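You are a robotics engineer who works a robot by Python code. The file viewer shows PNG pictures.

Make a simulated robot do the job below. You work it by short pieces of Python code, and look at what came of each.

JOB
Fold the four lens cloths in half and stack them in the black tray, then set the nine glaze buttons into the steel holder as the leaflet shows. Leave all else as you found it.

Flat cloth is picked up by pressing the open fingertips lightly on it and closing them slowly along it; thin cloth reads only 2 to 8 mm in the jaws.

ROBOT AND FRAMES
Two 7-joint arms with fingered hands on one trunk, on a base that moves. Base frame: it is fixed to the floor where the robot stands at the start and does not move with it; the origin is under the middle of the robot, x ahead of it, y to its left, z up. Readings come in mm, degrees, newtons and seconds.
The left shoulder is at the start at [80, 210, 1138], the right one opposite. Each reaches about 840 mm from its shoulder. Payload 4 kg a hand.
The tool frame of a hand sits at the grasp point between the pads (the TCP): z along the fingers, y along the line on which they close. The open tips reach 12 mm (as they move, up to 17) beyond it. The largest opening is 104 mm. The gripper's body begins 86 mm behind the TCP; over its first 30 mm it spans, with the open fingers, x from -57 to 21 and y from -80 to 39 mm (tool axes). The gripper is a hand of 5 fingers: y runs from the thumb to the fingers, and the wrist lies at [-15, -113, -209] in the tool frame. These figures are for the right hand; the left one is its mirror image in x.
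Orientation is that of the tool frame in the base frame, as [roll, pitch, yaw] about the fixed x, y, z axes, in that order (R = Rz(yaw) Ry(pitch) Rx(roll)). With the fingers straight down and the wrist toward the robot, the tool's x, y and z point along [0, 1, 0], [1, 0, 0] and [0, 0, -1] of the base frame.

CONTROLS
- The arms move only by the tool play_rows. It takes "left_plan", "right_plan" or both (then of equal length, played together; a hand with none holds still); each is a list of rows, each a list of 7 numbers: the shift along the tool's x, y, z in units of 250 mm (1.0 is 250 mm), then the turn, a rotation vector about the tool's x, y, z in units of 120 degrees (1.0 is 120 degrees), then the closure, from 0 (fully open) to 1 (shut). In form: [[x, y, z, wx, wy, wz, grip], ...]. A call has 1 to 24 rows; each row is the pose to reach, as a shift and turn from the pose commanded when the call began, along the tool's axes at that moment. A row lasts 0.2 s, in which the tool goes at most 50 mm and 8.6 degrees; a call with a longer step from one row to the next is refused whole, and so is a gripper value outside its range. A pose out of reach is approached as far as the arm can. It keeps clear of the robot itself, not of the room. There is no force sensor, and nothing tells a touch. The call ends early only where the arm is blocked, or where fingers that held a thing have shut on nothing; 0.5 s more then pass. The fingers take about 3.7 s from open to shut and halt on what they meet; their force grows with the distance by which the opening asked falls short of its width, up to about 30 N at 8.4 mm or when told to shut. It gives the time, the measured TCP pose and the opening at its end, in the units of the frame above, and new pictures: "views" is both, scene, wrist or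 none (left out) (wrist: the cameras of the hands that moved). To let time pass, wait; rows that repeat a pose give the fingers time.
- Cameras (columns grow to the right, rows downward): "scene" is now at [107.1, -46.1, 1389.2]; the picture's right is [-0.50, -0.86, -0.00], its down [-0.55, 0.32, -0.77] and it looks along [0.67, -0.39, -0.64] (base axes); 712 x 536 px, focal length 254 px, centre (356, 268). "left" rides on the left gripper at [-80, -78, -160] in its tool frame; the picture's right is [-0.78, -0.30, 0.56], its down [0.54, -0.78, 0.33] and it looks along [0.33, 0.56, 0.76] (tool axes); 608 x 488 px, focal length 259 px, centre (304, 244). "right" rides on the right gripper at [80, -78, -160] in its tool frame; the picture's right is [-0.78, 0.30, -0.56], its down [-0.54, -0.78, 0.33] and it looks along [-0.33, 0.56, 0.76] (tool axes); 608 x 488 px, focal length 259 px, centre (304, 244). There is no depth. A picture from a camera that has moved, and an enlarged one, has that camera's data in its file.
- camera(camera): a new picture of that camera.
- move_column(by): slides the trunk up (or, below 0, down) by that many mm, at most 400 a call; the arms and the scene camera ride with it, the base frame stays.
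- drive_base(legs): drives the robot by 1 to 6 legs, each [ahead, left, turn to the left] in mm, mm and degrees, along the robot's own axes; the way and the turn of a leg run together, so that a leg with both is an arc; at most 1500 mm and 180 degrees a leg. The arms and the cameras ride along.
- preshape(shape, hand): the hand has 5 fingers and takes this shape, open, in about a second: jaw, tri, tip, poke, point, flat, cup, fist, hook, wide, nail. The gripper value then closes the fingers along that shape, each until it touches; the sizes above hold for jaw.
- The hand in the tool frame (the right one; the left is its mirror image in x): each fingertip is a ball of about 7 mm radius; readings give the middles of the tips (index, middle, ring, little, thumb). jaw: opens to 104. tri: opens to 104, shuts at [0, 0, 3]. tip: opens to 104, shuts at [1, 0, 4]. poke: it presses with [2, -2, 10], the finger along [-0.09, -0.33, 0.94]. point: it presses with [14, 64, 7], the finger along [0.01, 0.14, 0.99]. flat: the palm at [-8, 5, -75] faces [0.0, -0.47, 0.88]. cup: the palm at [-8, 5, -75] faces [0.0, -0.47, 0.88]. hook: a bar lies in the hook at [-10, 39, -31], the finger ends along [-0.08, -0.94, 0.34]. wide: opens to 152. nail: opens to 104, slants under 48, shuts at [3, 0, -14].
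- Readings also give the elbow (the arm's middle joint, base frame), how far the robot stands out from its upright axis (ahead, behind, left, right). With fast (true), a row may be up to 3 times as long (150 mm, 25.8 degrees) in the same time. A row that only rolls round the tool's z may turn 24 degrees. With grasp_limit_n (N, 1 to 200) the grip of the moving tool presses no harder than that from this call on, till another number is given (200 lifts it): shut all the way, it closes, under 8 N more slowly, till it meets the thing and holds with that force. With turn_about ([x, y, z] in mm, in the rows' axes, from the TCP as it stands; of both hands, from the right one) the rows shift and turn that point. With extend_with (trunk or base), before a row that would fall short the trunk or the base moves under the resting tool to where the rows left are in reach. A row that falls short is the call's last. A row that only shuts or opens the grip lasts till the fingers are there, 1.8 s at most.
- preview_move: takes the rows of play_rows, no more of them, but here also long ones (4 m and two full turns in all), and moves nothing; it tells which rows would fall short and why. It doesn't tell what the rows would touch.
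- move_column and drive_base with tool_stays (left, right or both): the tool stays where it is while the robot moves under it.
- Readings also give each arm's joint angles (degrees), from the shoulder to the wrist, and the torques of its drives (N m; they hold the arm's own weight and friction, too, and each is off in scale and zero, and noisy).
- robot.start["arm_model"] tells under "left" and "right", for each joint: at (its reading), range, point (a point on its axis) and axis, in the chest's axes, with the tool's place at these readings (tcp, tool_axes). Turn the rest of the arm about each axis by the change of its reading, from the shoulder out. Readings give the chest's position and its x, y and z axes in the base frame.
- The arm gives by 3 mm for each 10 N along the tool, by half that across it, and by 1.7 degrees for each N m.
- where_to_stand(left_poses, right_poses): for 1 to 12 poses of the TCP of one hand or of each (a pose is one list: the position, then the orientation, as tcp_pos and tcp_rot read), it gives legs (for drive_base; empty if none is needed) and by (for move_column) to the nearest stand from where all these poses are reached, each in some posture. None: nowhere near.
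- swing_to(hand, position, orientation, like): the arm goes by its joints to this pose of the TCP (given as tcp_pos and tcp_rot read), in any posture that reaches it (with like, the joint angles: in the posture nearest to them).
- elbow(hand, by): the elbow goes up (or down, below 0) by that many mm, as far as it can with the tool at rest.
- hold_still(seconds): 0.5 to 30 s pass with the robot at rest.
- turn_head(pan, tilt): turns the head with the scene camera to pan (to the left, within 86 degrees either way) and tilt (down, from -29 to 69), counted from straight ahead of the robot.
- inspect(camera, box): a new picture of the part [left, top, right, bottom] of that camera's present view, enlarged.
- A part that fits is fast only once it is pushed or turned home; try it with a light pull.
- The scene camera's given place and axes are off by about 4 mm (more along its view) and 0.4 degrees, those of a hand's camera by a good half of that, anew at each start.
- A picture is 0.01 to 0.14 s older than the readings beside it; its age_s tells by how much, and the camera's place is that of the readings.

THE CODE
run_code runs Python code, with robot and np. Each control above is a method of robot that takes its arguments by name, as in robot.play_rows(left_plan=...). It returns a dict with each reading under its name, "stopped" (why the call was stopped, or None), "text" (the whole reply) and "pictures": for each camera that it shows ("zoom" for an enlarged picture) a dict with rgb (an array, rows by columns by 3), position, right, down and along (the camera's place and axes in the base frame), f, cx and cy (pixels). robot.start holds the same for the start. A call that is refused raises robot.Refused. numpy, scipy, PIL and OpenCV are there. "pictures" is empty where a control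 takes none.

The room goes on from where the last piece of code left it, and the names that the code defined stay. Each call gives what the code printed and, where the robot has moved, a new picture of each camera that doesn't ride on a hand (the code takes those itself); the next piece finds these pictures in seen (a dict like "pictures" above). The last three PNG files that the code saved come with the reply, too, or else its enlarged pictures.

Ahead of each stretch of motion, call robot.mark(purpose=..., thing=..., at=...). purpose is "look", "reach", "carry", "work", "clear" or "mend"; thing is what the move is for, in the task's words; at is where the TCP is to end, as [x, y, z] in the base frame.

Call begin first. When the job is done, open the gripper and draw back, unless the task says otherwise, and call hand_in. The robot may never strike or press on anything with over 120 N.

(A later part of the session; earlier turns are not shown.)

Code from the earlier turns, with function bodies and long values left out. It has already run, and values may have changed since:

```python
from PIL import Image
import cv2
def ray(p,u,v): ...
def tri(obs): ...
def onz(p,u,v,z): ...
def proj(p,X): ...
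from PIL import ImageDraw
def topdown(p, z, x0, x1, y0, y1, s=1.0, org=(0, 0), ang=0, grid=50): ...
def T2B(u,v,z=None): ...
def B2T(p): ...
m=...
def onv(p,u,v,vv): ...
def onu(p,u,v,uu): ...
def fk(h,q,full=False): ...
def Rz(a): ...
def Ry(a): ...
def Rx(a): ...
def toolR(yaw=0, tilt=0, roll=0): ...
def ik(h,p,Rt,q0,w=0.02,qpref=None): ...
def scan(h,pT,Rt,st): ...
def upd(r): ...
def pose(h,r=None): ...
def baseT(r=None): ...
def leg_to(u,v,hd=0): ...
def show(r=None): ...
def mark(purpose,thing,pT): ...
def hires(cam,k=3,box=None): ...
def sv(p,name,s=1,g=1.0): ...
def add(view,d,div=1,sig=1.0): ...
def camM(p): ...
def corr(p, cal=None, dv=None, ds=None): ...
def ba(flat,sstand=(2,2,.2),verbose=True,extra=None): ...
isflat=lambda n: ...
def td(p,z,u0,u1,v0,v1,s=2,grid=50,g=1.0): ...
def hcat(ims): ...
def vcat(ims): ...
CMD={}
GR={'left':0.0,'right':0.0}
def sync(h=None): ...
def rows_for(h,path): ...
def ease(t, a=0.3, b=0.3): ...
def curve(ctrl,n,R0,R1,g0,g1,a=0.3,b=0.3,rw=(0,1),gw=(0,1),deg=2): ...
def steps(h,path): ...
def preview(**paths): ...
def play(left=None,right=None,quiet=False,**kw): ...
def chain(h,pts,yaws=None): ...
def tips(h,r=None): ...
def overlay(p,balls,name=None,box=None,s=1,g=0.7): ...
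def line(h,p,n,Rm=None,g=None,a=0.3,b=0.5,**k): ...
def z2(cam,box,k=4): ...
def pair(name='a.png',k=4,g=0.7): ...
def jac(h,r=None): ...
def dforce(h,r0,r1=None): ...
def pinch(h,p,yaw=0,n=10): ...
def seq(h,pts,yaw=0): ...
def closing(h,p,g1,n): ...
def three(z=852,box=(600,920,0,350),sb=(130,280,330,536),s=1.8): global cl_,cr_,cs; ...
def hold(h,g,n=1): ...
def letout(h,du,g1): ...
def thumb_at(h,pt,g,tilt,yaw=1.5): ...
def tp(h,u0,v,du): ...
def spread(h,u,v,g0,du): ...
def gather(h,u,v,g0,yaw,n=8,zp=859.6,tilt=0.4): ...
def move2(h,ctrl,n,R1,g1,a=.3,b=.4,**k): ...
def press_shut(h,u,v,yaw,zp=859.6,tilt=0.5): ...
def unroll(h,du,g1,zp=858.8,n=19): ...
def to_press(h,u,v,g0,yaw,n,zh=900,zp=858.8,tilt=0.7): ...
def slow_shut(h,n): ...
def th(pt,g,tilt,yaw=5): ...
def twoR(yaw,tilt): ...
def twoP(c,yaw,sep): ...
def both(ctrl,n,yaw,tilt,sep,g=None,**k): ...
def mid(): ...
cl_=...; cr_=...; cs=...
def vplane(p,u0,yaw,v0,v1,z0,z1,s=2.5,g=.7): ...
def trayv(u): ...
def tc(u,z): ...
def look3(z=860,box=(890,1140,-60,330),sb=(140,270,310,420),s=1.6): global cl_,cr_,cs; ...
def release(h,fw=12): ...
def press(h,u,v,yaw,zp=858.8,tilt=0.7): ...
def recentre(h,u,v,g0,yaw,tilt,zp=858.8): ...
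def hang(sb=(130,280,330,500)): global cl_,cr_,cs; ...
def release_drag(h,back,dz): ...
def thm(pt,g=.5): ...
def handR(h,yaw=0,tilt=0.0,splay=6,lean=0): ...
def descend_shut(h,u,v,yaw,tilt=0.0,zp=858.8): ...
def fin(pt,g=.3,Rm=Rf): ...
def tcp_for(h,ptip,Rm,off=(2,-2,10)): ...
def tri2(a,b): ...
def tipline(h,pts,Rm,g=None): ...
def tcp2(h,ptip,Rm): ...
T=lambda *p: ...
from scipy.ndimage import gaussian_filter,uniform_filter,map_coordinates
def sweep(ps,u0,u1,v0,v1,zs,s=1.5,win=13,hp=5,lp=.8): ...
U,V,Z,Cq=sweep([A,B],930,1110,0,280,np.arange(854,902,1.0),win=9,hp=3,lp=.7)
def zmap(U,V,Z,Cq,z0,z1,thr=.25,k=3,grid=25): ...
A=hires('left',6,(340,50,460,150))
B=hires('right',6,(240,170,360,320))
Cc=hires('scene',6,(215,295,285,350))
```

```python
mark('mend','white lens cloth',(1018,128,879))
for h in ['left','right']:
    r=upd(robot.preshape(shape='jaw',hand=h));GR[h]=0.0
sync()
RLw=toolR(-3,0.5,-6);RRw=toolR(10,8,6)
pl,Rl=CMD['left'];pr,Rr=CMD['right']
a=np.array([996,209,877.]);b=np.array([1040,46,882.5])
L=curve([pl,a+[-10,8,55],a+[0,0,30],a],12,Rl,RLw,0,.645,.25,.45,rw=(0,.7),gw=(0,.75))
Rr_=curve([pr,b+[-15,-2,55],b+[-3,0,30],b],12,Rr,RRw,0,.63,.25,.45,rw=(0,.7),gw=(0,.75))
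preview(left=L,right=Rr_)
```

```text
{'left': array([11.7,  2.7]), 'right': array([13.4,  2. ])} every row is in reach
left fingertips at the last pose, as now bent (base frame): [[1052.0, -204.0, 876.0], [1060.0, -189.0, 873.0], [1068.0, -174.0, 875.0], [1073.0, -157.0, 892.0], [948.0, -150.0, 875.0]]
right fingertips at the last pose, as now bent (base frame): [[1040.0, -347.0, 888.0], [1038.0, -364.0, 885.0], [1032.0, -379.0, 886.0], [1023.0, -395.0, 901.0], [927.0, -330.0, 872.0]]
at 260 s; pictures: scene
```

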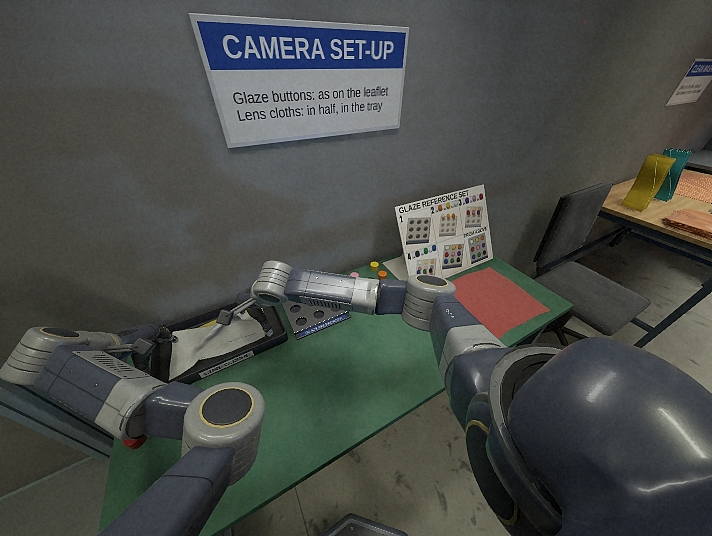

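```python
L=curve([pl,a+[-10,8,55],a+[0,0,30],a],15,Rl,RLw,0,.645,.3,.4,rw=(0,.7),gw=(-.1,.7))
Rr_=curve([pr,b+[-15,-2,55],b+[-3,0,30],b],15,Rr,RRw,0,.63,.3,.4,rw=(0,.7),gw=(-.1,.7))
r=play(left=L,right=Rr_)
for h in ['left','right']: print(h,tips(h).round(0))
look3(878)
```

```text
t 265.5 stopped None base [330.8  43.6   2.1] chest z 1238.0
left [995.9 208.5 877.4] rot [-6.  -0.2 -2.9] gap 35.9 elbow [ 620.6   98.4 1105. ] q [-34.5, 64.3, 81.2, 60.2, -36.3, -56.0, -37.8]
    tips [[-5.1, 24.5, 4.3], [10.8, 27.0, 4.3], [26.8, 26.9, -0.2], [43.2, 27.5, -11.6], [0.6, -26.3, 3.0]] tq [0.06, 18.11, -3.71, 4.59, 0.69, 0.68, 0.11]
right [1040.4   46.   882.2] rot [ 6.4 -7.5 10.7] gap 37.9 elbow [ 684.8 -217.2 1108. ] q [10.1, 65.0, -78.2, 48.1, 38.8, -41.2, 43.5]
    tips [[5.3, 26.1, 3.5], [-11.2, 26.0, 4.0], [-28.2, 27.5, -1.1], [-42.5, 29.1, -12.3], [0.1, -26.9, 3.4]] tq [0.2, 13.45, 2.53, 3.15, -0.26, 0.68, -0.16]
left err [-0.1 -0.5  0.4] [0.  0.1 0.1]
right err [ 0.4  0.  -0.3] [-0.3 -0.1  0.3]
left [[1020.  202.  874.]
 [1023.  217.  872.]
 [1024.  234.  875.]
 [1026.  251.  885.]
 [ 970.  210.  874.]]
right [[1065.   56.  883.]
 [1068.   40.  881.]
 [1072.   23.  884.]
 [1075.    8.  894.]
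 [1015.   42.  875.]]
at 266 s; pictures: scene, a.png, b.png
```

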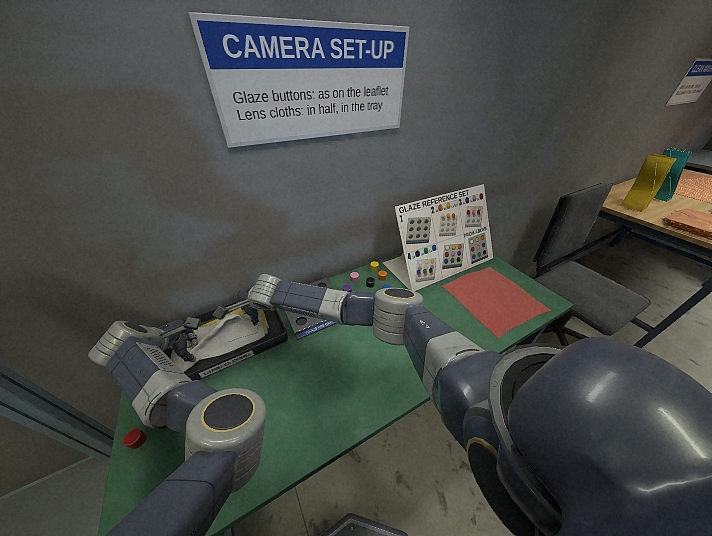

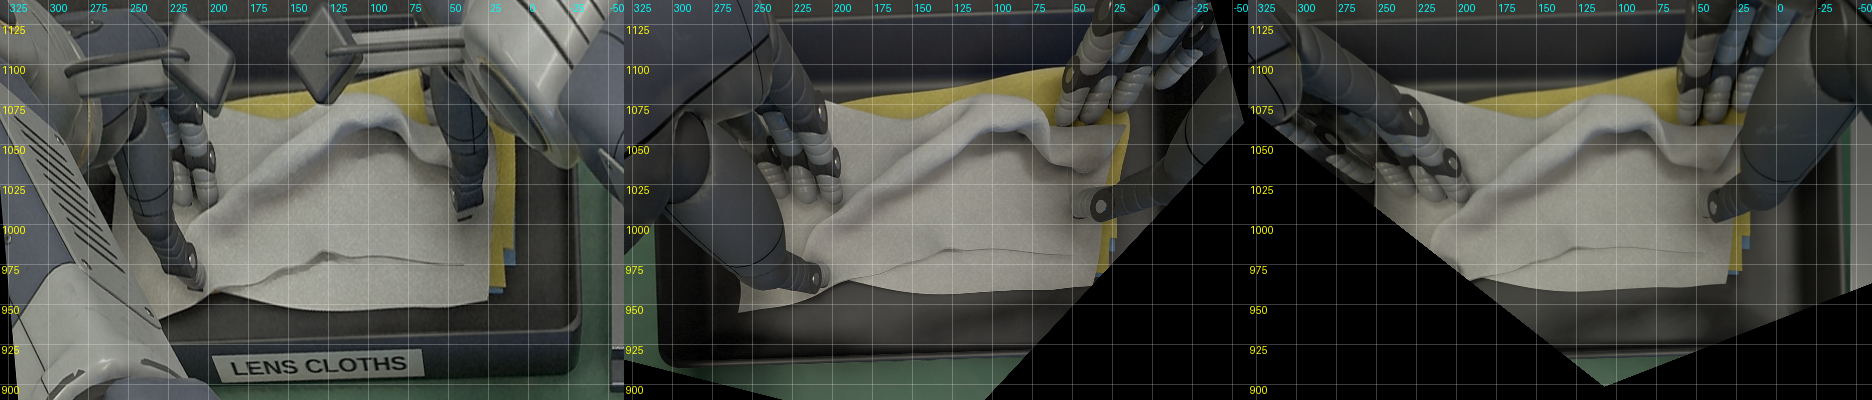

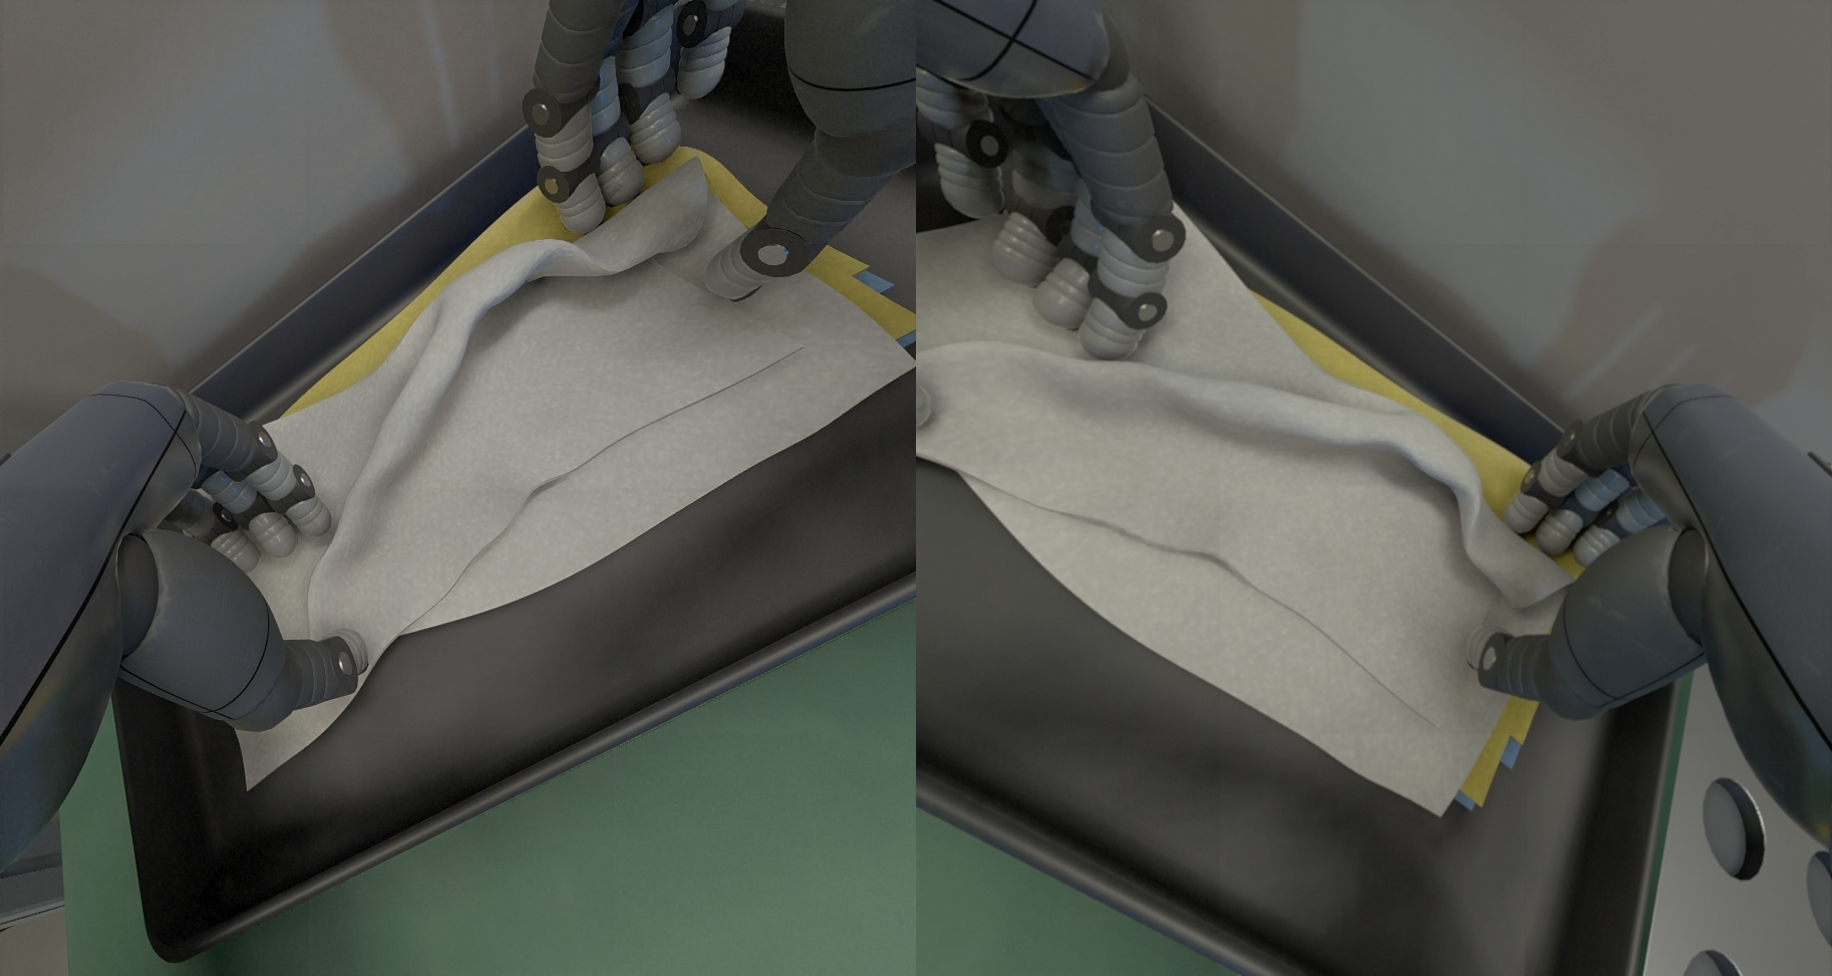

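```python
RLw2=toolR(6,0.5,-6)
a2=np.array([997,202,876.]);b2=np.array([1042,47,880.])
L=[((a+a2)/2,toolR(1.5,.5,-6),.67),(a2,RLw2,.72),(a2,RLw2,1),(a2,RLw2,1)]
Rr_=[((b+b2)/2,RRw,.66),(b2,RRw,.71),(b2,RRw,1),(b2,RRw,1)]
for z in (3,10,20,30,36):
    L.append((a2+[0,0,z],RLw2,1));Rr_.append((b2+[-z*.1,0,z],RRw,1))
mark('mend','white lens cloth',(L[-1][0]+Rr_[-1][0])/2)
r=play(left=L,right=Rr_)
look3(870)
c=hires('scene',6,(150,290,290,400));overlay(c,[]).save('c.png')
```

```text
t 269.8 stopped None base [330.8  43.6   2.1] chest z 1239.3
left [996.7 201.6 912.9] rot [-6.  -0.6  5.9] gap 0.0 elbow [ 613.5   78.4 1121. ] q [-38.9, 67.4, 80.4, 64.4, -45.0, -55.7, -24.9]
    tips [[-6.5, 2.8, 4.7], [11.4, 1.9, 4.1], [27.6, 0.2, -0.1], [43.0, 2.9, -11.1], [0.7, -7.1, 4.1]] tq [0.51, 18.92, -4.12, 3.54, 0.67, 0.67, 0.04]
right [1038.3   46.9  915.7] rot [ 6.4 -7.5 10.7] gap 0.0 elbow [ 687.8 -224.6 1118. ] q [11.5, 67.1, -76.6, 52.3, 39.5, -45.9, 43.2]
    tips [[7.0, 4.8, 4.9], [-10.8, 4.9, 4.2], [-28.0, -0.8, 0.2], [-41.7, 1.8, -11.9], [0.9, -6.9, 4.3]] tq [-0.39, 13.89, 2.83, 2.95, -0.26, 0.68, -0.13]
left err [-0.3 -0.4  0.9] [-0.   0.2 -0.1]
right err [-0.1 -0.1 -0.3] [-0.3 -0.1  0.3]
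at 270 s; pictures: scene, a.png, b.png, c.png
```

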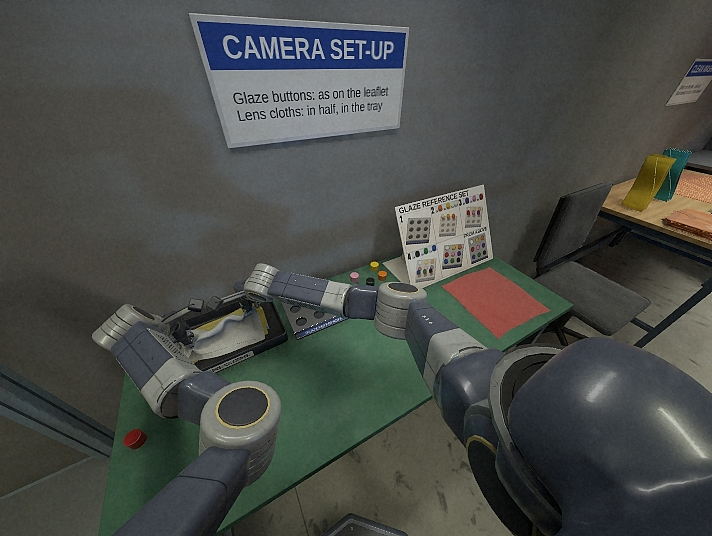

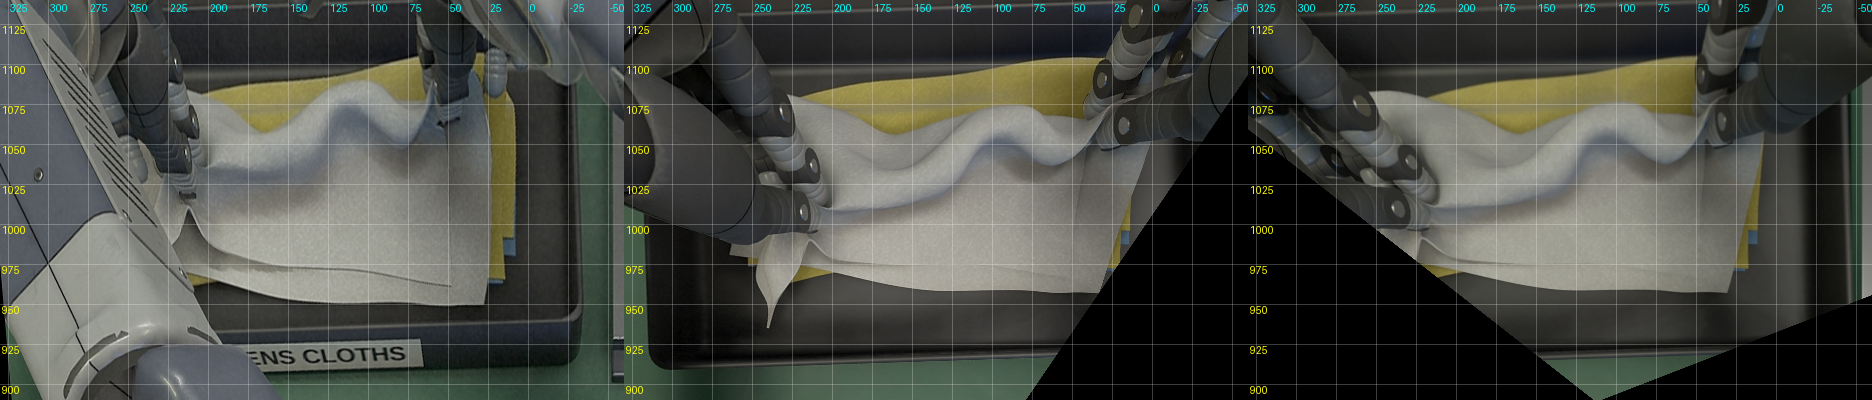

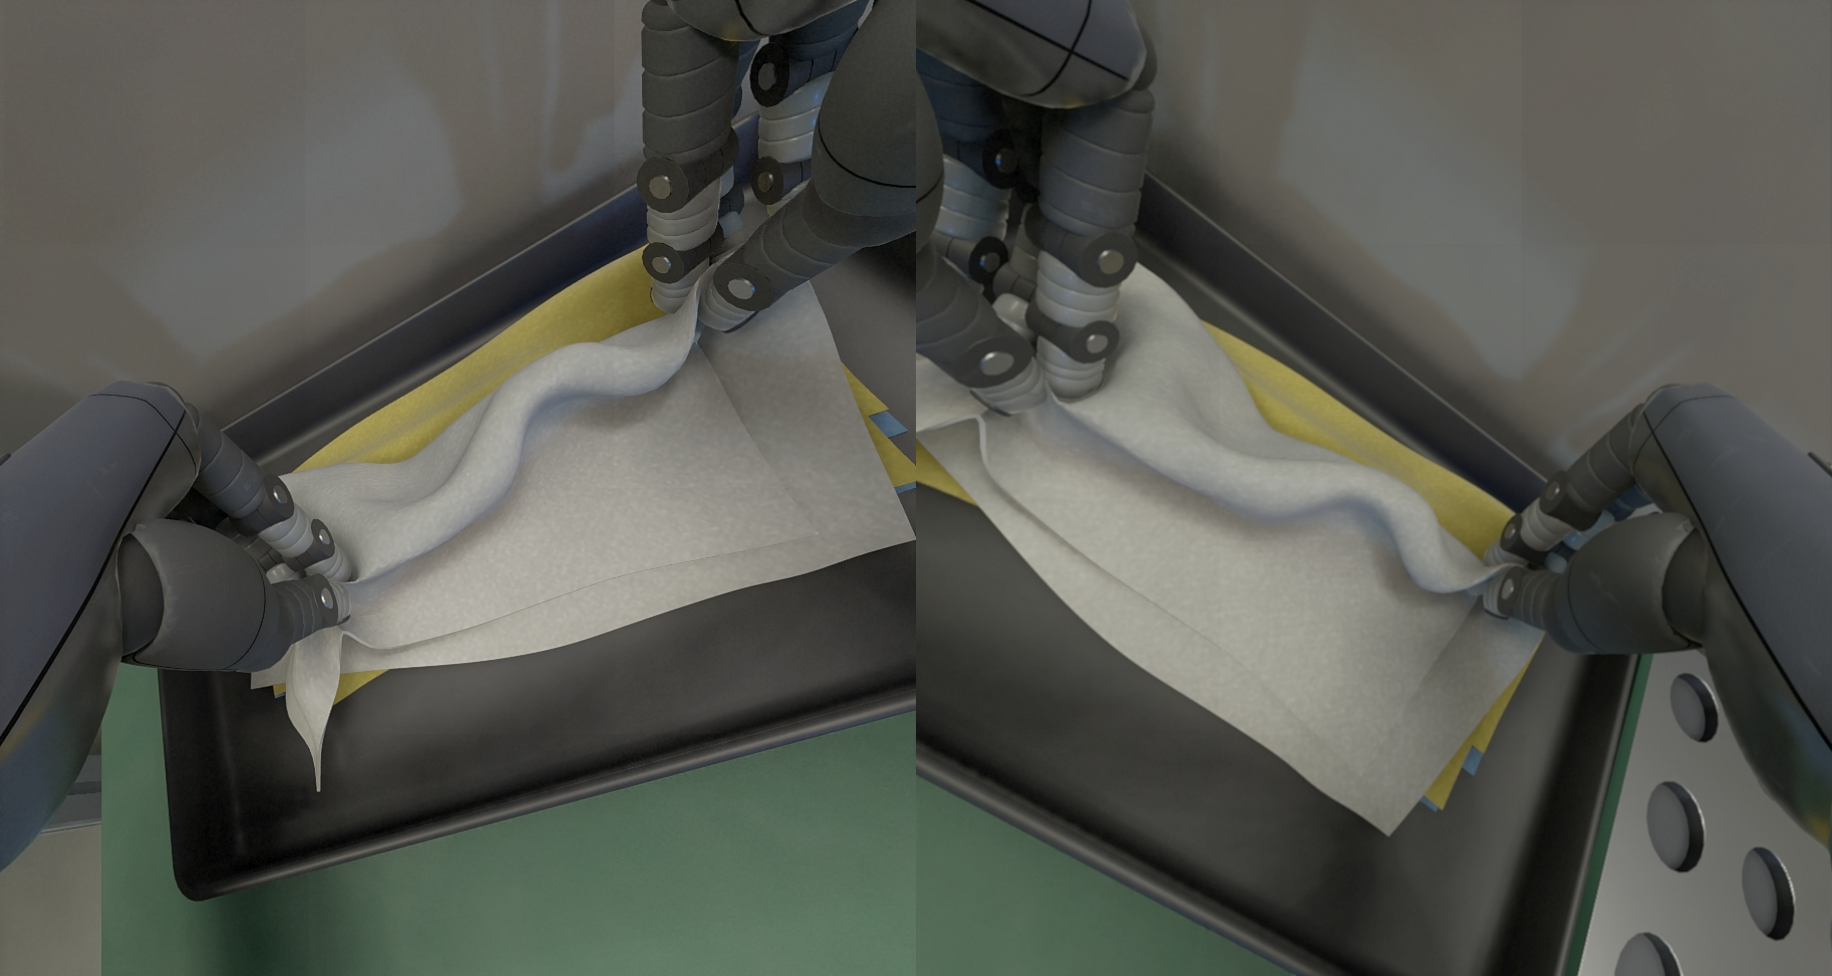

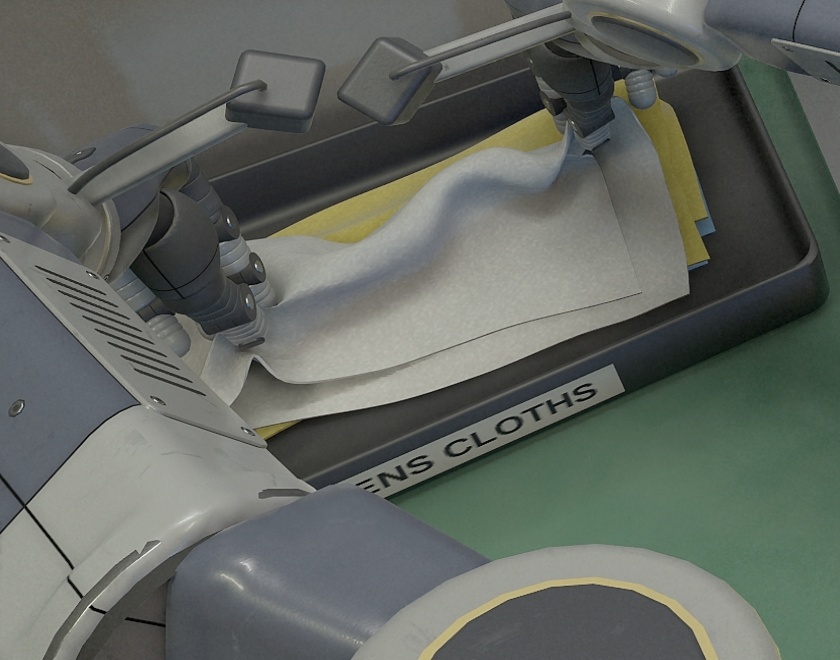

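```python
pl,Rl=CMD['left'];pr,Rr=CMD['right']
RL3=toolR(2,22,-6);RR3=toolR(14,12,6)
L=curve([pl,(990,200,1010),(965,198,1062),(850,195,1058)],19,Rl,RL3,1,1,.25,.3,rw=(0,.7))
Rr_=curve([pr,(1015,46,965),(985,44,995),(880,42,990)],19,Rr,RR3,1,1,.25,.3,rw=(0,.7))
print(np.round([np.linalg.norm(a[0]-b[0]) for a,b in zip(L,Rr_)]))
preview(left=L,right=Rr_)
```

```text
[160. 159. 159. 158. 158. 158. 158. 159. 162. 165. 166. 167. 168. 168. 169. 169. 170. 170. 170.]
{'left': array([16.6,  2. ]), 'right': array([12.6,  0.5])} every row is in reach
left fingertips at the last pose, as now bent (base frame): [[863.0, -141.0, 1057.0], [869.0, -125.0, 1055.0], [872.0, -108.0, 1056.0], [876.0, -92.0, 1066.0], [857.0, -132.0, 1053.0]]
right fingertips at the last pose, as now bent (base frame): [[840.0, -280.0, 987.0], [838.0, -296.0, 986.0], [829.0, -314.0, 987.0], [828.0, -329.0, 998.0], [827.0, -284.0, 984.0]]
at 270 s; pictures: scene
```

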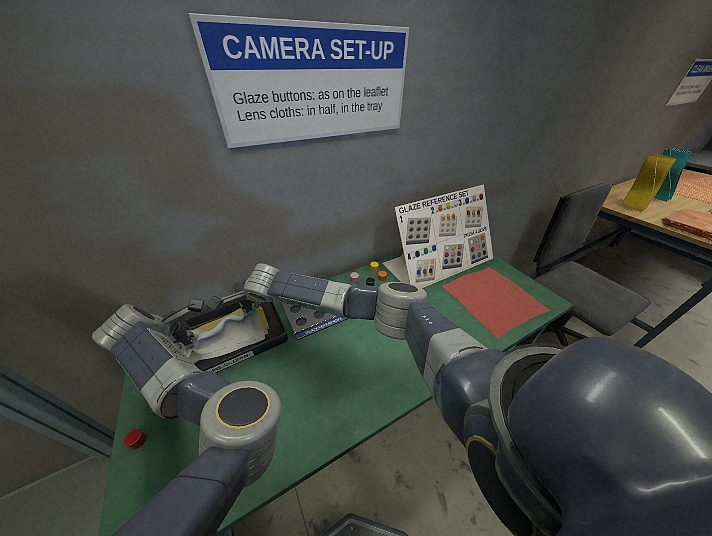

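```python
mark('mend','white lens cloth',(L[-1][0]+Rr_[-1][0])/2)
r=play(left=L,right=Rr_)
hang()
```

```text
t 274.2 stopped None base [330.8  43.6   2.1] chest z 1238.4
left [ 850.   194.2 1059.2] rot [ -5.7 -21.9   0.7] gap 0.0 elbow [ 490.8    2.7 1108. ] q [-69.4, 64.7, 82.5, 120.4, -24.8, -70.4, -46.1]
    tips [[-6.5, 2.8, 4.7], [11.4, 1.9, 4.1], [27.6, 0.2, -0.1], [43.0, 2.9, -11.1], [0.7, -7.1, 4.1]] tq [0.61, 12.14, -4.24, 2.8, 1.02, 0.74, 0.08]
right [879.   41.6 990.2] rot [  7.1 -11.1  14.7] gap 0.0 elbow [ 644.4 -307.5 1103. ] q [31.2, 63.7, -82.9, 101.4, 27.8, -68.6, 59.0]
    tips [[7.0, 4.8, 4.9], [-10.8, 4.9, 4.2], [-28.0, -0.8, 0.2], [-41.7, 1.8, -11.9], [0.9, -6.9, 4.3]] tq [0.39, 8.4, 3.36, 2.89, -0.55, 0.55, -0.2]
left err [ 0.  -0.8  1.2] [-0.1  0.2 -0.2]
right err [-1.  -0.4  0.2] [-0.3  0.1  0.1]
at 277 s; pictures: scene, a.png, b.png
```

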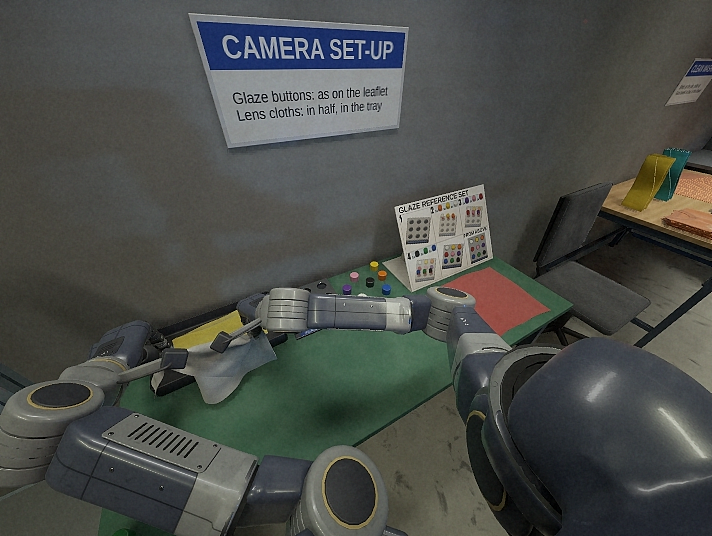

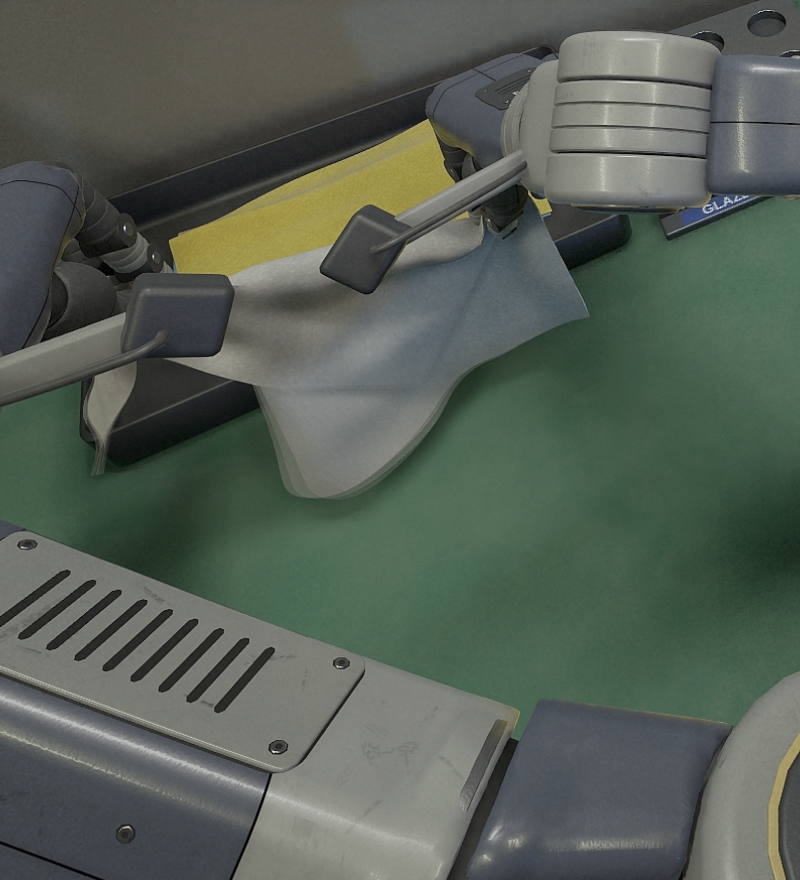

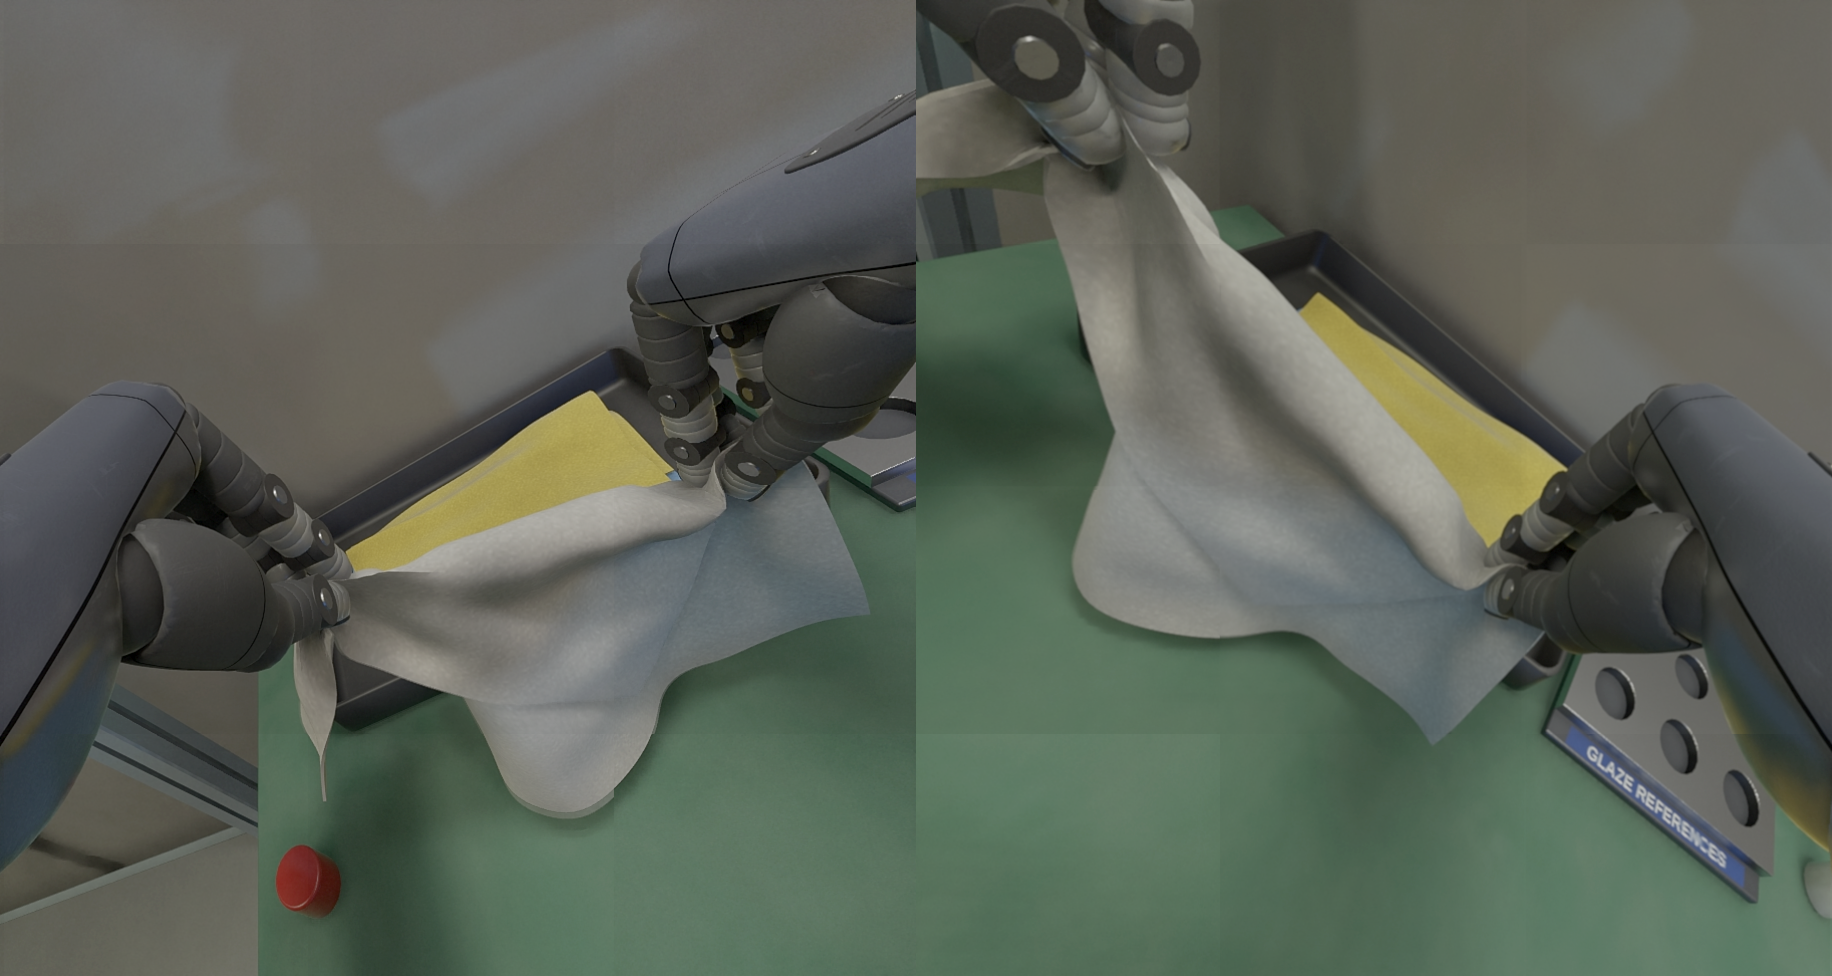

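```python
cl_=hires('left',2);cr_=hires('right',2)
for n,a,b in [('NR',(655,692),(1232,590)),('FR',(868,614),(1433,744))]:
    print(n,tri2(a,b))
A=hires('left',3,(270,240,608,430));B=hires('right',3,(50,30,330,390))
hcat([overlay(A,[]),overlay(B,[])]).save('a.png')
```

```text
NR (array([819.3, 110.9, 967.8]), [2.1, 2.1])
FR (array([855.2,   9.6, 885.7]), [0.7, 0.7])
at 277 s; pictures: a.png
```

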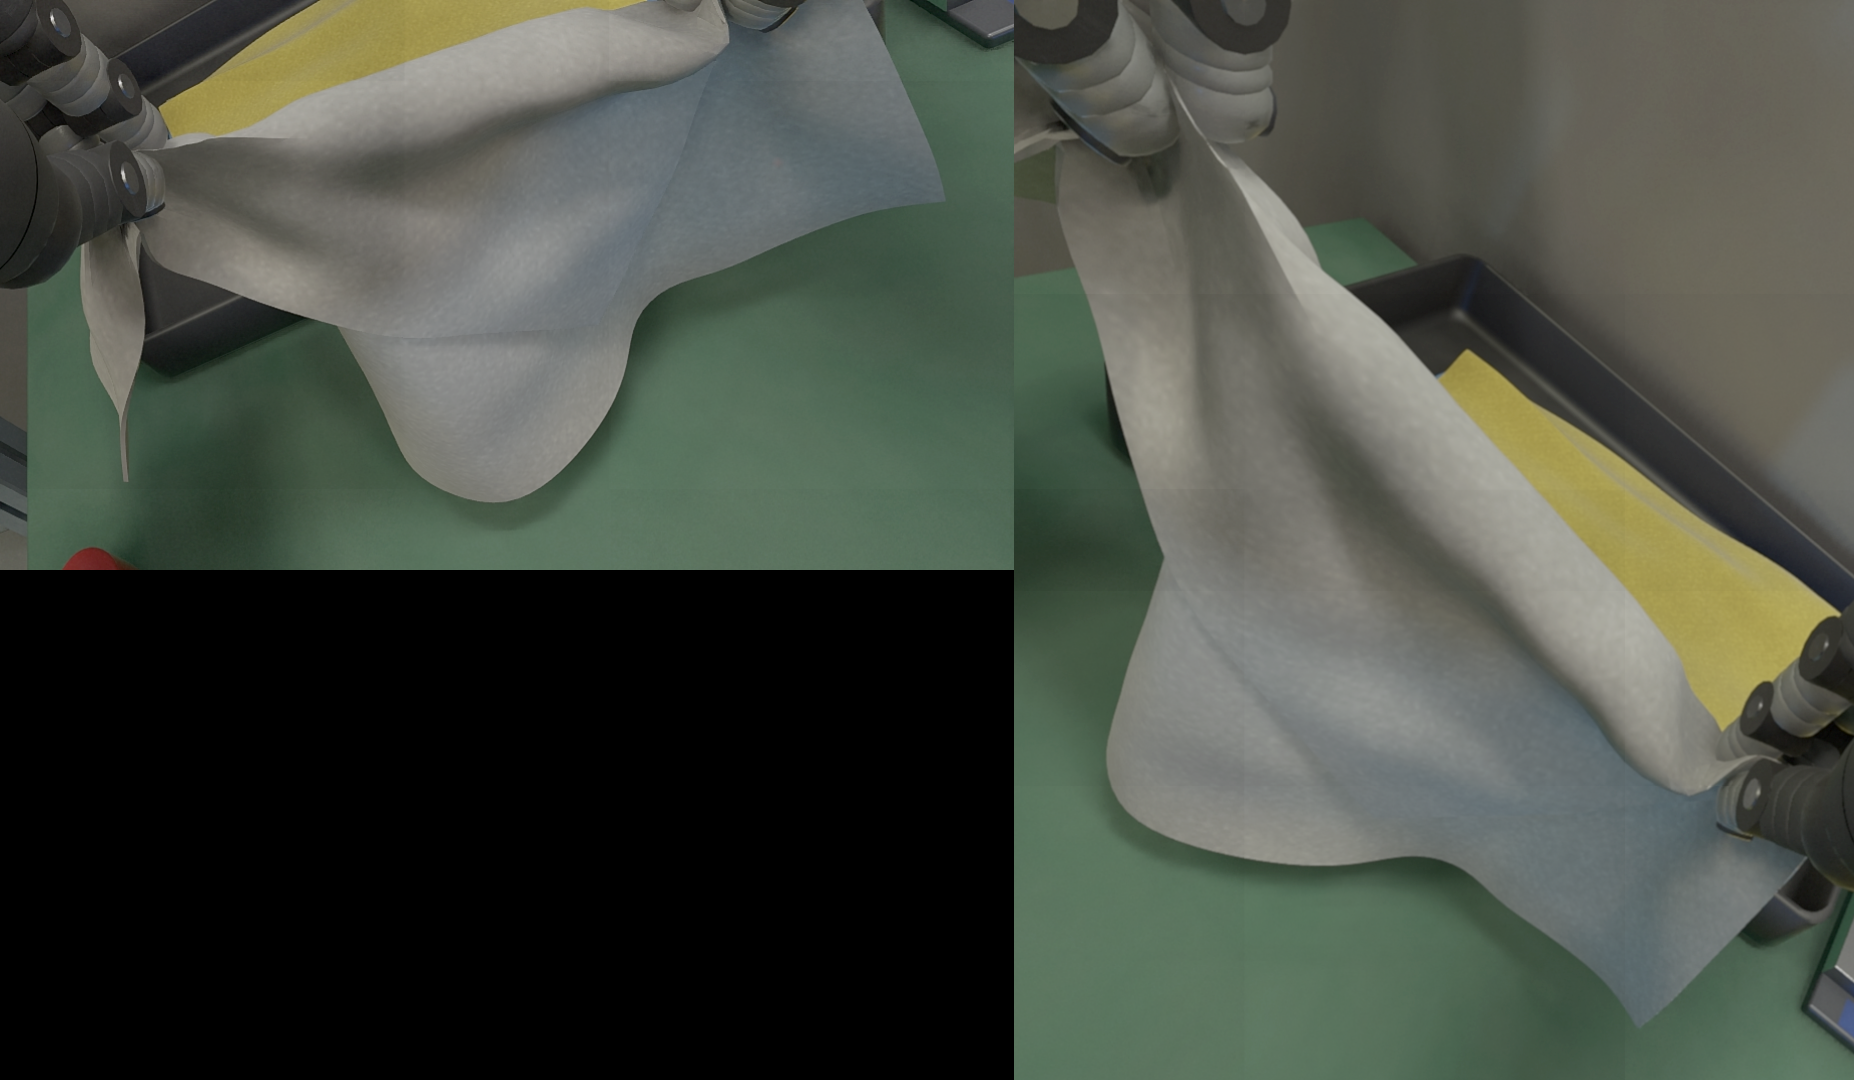

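```python
pl,Rl=CMD['left'];pr,Rr=CMD['right']
RL4=toolR(8,0,-6);RR4=toolR(24,2,6)
L=curve([pl,(790,197,1025),(725,199,975),(678,200,945)],15,Rl,RL4,1,1,.25,.35)
Rr_=curve([pr,(850,43,950),(805,45,934),(758,47,932)],15,Rr,RR4,1,1,.25,.35)
print(np.round([np.linalg.norm(a[0]-b[0]) for a,b in zip(L,Rr_)]))
pv=preview(left=L,right=Rr_)
if 'every row is in reach' in pv['text']:
    mark('mend','white lens cloth',(L[-1][0]+Rr_[-1][0])/2)
    r=play(left=L,right=Rr_)
    three(853,(600,940,-40,340))
    sv(cs,'c.png',g=.8)
```

```text
[171. 172. 174. 176. 178. 179. 178. 177. 176. 174. 174. 173. 173. 173. 173.]
{'left': array([17. ,  1.8]), 'right': array([11.8,  1.1])} every row is in reach
left fingertips at the last pose, as now bent (base frame): [[705.0, -72.0, 943.0], [708.0, -56.0, 941.0], [710.0, -39.0, 943.0], [716.0, -23.0, 953.0], [697.0, -64.0, 942.0]]
right fingertips at the last pose, as now bent (base frame): [[726.0, -229.0, 928.0], [727.0, -246.0, 927.0], [722.0, -265.0, 929.0], [725.0, -280.0, 939.0], [714.0, -236.0, 928.0]]
t 280.8 stopped None base [330.8  43.6   2.1] chest z 1238.4
left [678.9 199.4 946.3] rot [-6.2 -0.2  8.2] gap 0.0 elbow [ 370.6   -6.4 1101. ] q [-95.4, 61.4, 111.1, 137.3, -28.1, -72.5, -39.2]
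    tips [[-6.7, 3.3, 3.1], [10.7, 2.9, 4.2], [27.6, 0.2, -0.1], [43.0, 2.9, -11.1], [0.7, -7.1, 4.1]] tq [0.34, 7.82, -2.82, 4.98, 0.81, 0.58, 0.06]
right [758.   46.7 931.7] rot [ 6.2 -0.7 24. ] gap 0.0 elbow [ 613.1 -326.4 1078. ] q [38.3, 57.2, -95.2, 114.6, 29.2, -71.7, 57.8]
    tips [[7.0, 4.8, 4.9], [-10.8, 4.9, 4.2], [-28.0, -0.8, 0.2], [-41.7, 1.8, -11.9], [1.0, -5.7, 4.7]] tq [0.04, 6.91, 2.85, 3.26, -0.44, 0.51, -0.13]
left err [ 0.9 -0.6  1.3] [-0.2  0.2  0.2]
right err [-0.  -0.3 -0.3] [-0.1 -0.  -0.1]
at 281 s; pictures: scene, b.png, c.png
```

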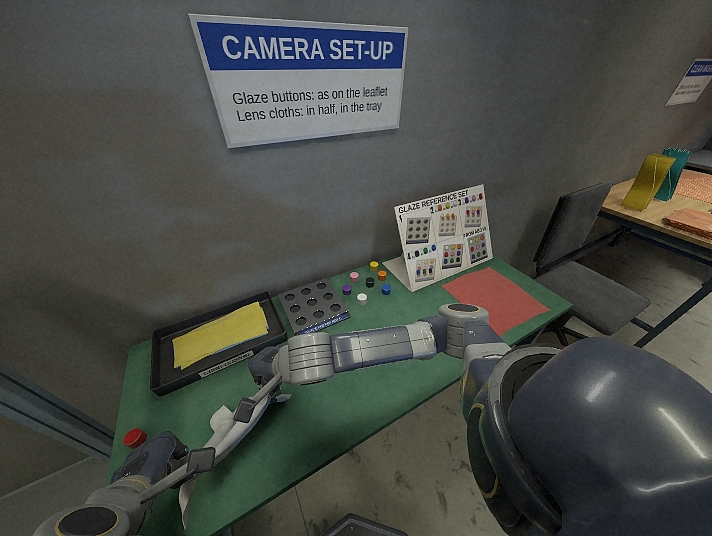

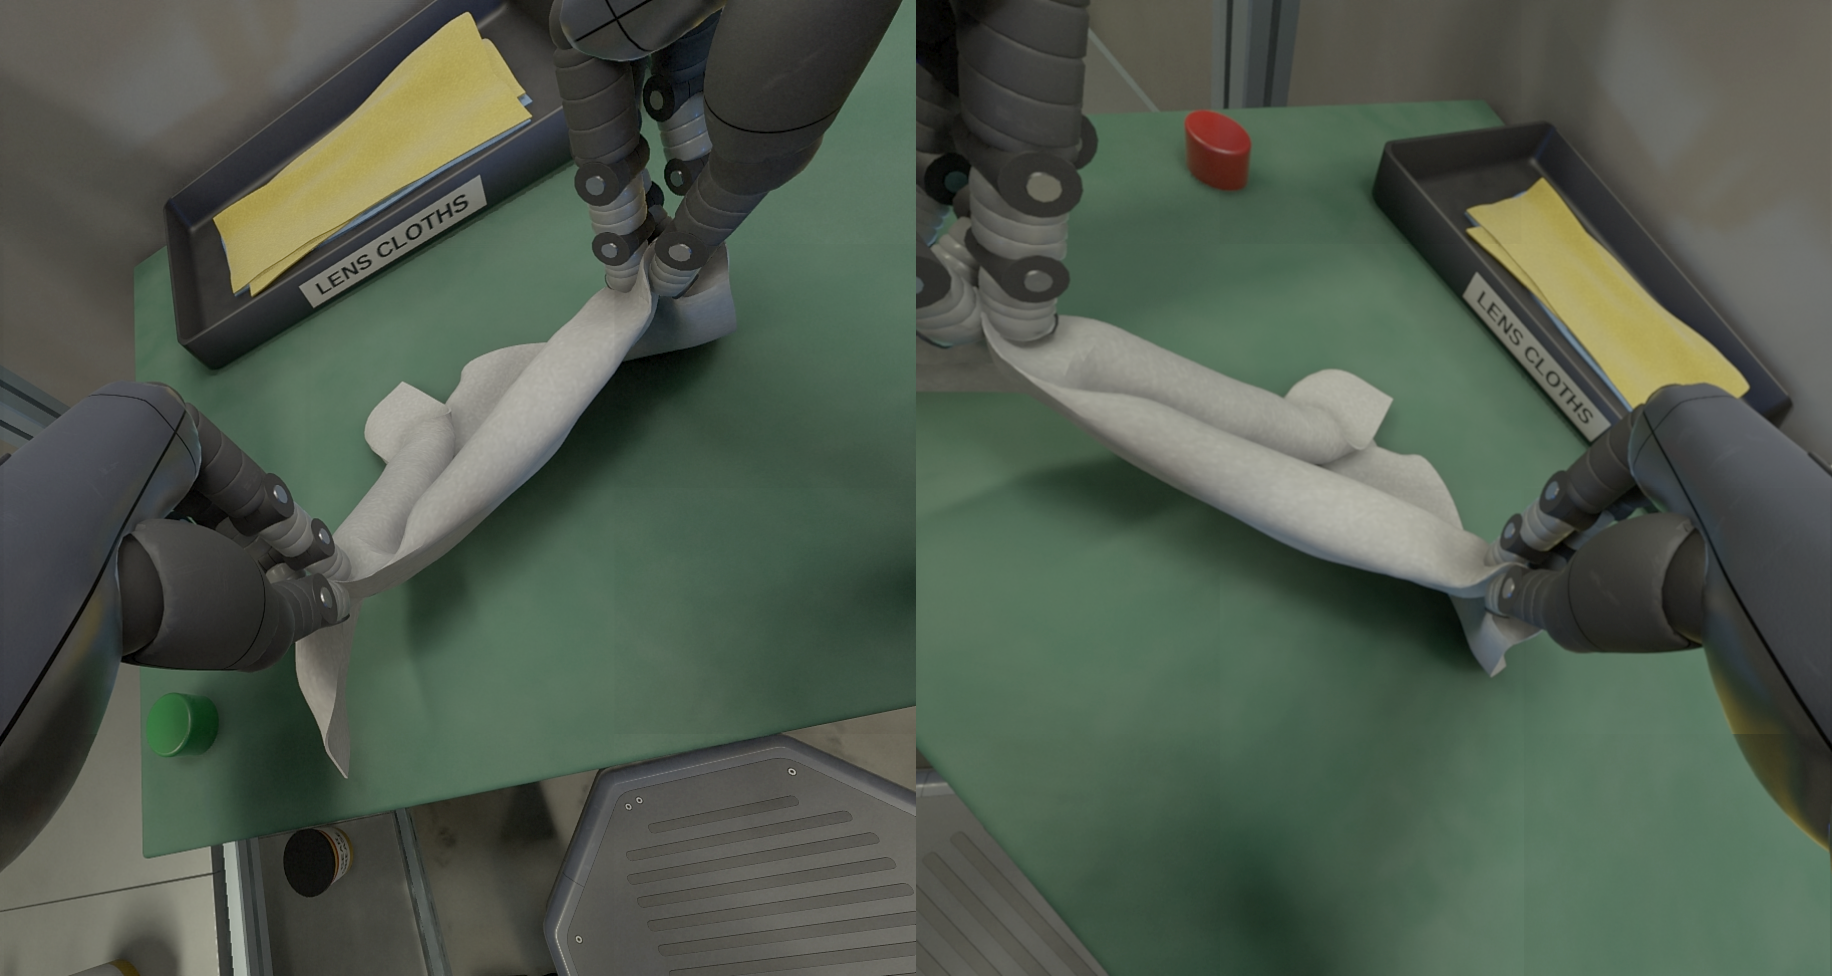

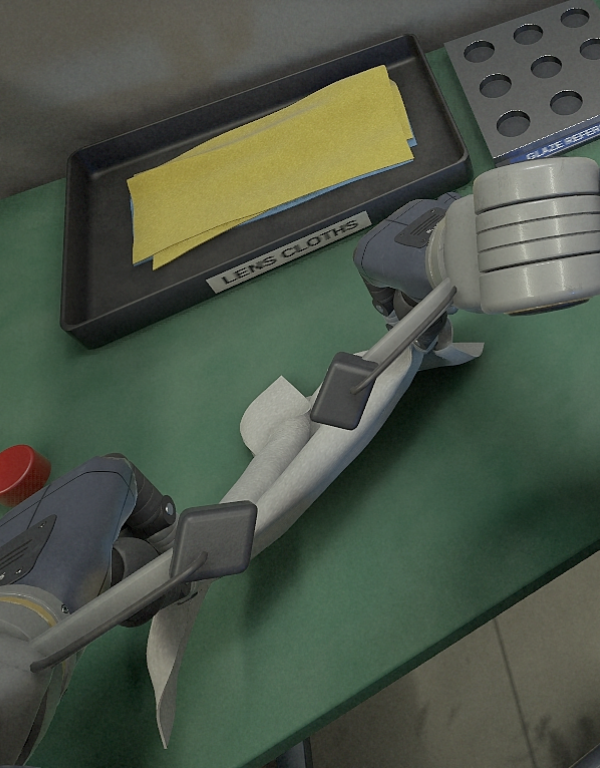

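```python
A=hires('left',4,(270,100,540,400));B=hires('right',4,(20,130,330,360))
hcat([overlay(A,[]),overlay(B,[])]).save('a.png')
for n,a,b in [('FL',(402,382),(1392,399)),('c2',(450,410),(1366,446)),('FRish',(735,333),(1493,676))]:
    print(n,tri2(a,b))
hcat([td(p,856,600,900,-50,300,1.8,g=.75) for p in (cs,cl_,cr_)]).save('b.png')
```

```text
FL (array([819. , 156.8, 857.6]), [0.2, 0.2])
c2 (array([780.8, 137.3, 866.7]), [1.2, 1.2])
FRish (array([755.6,  12. , 865.2]), [0.4, 0.4])
at 281 s; pictures: b.png
```

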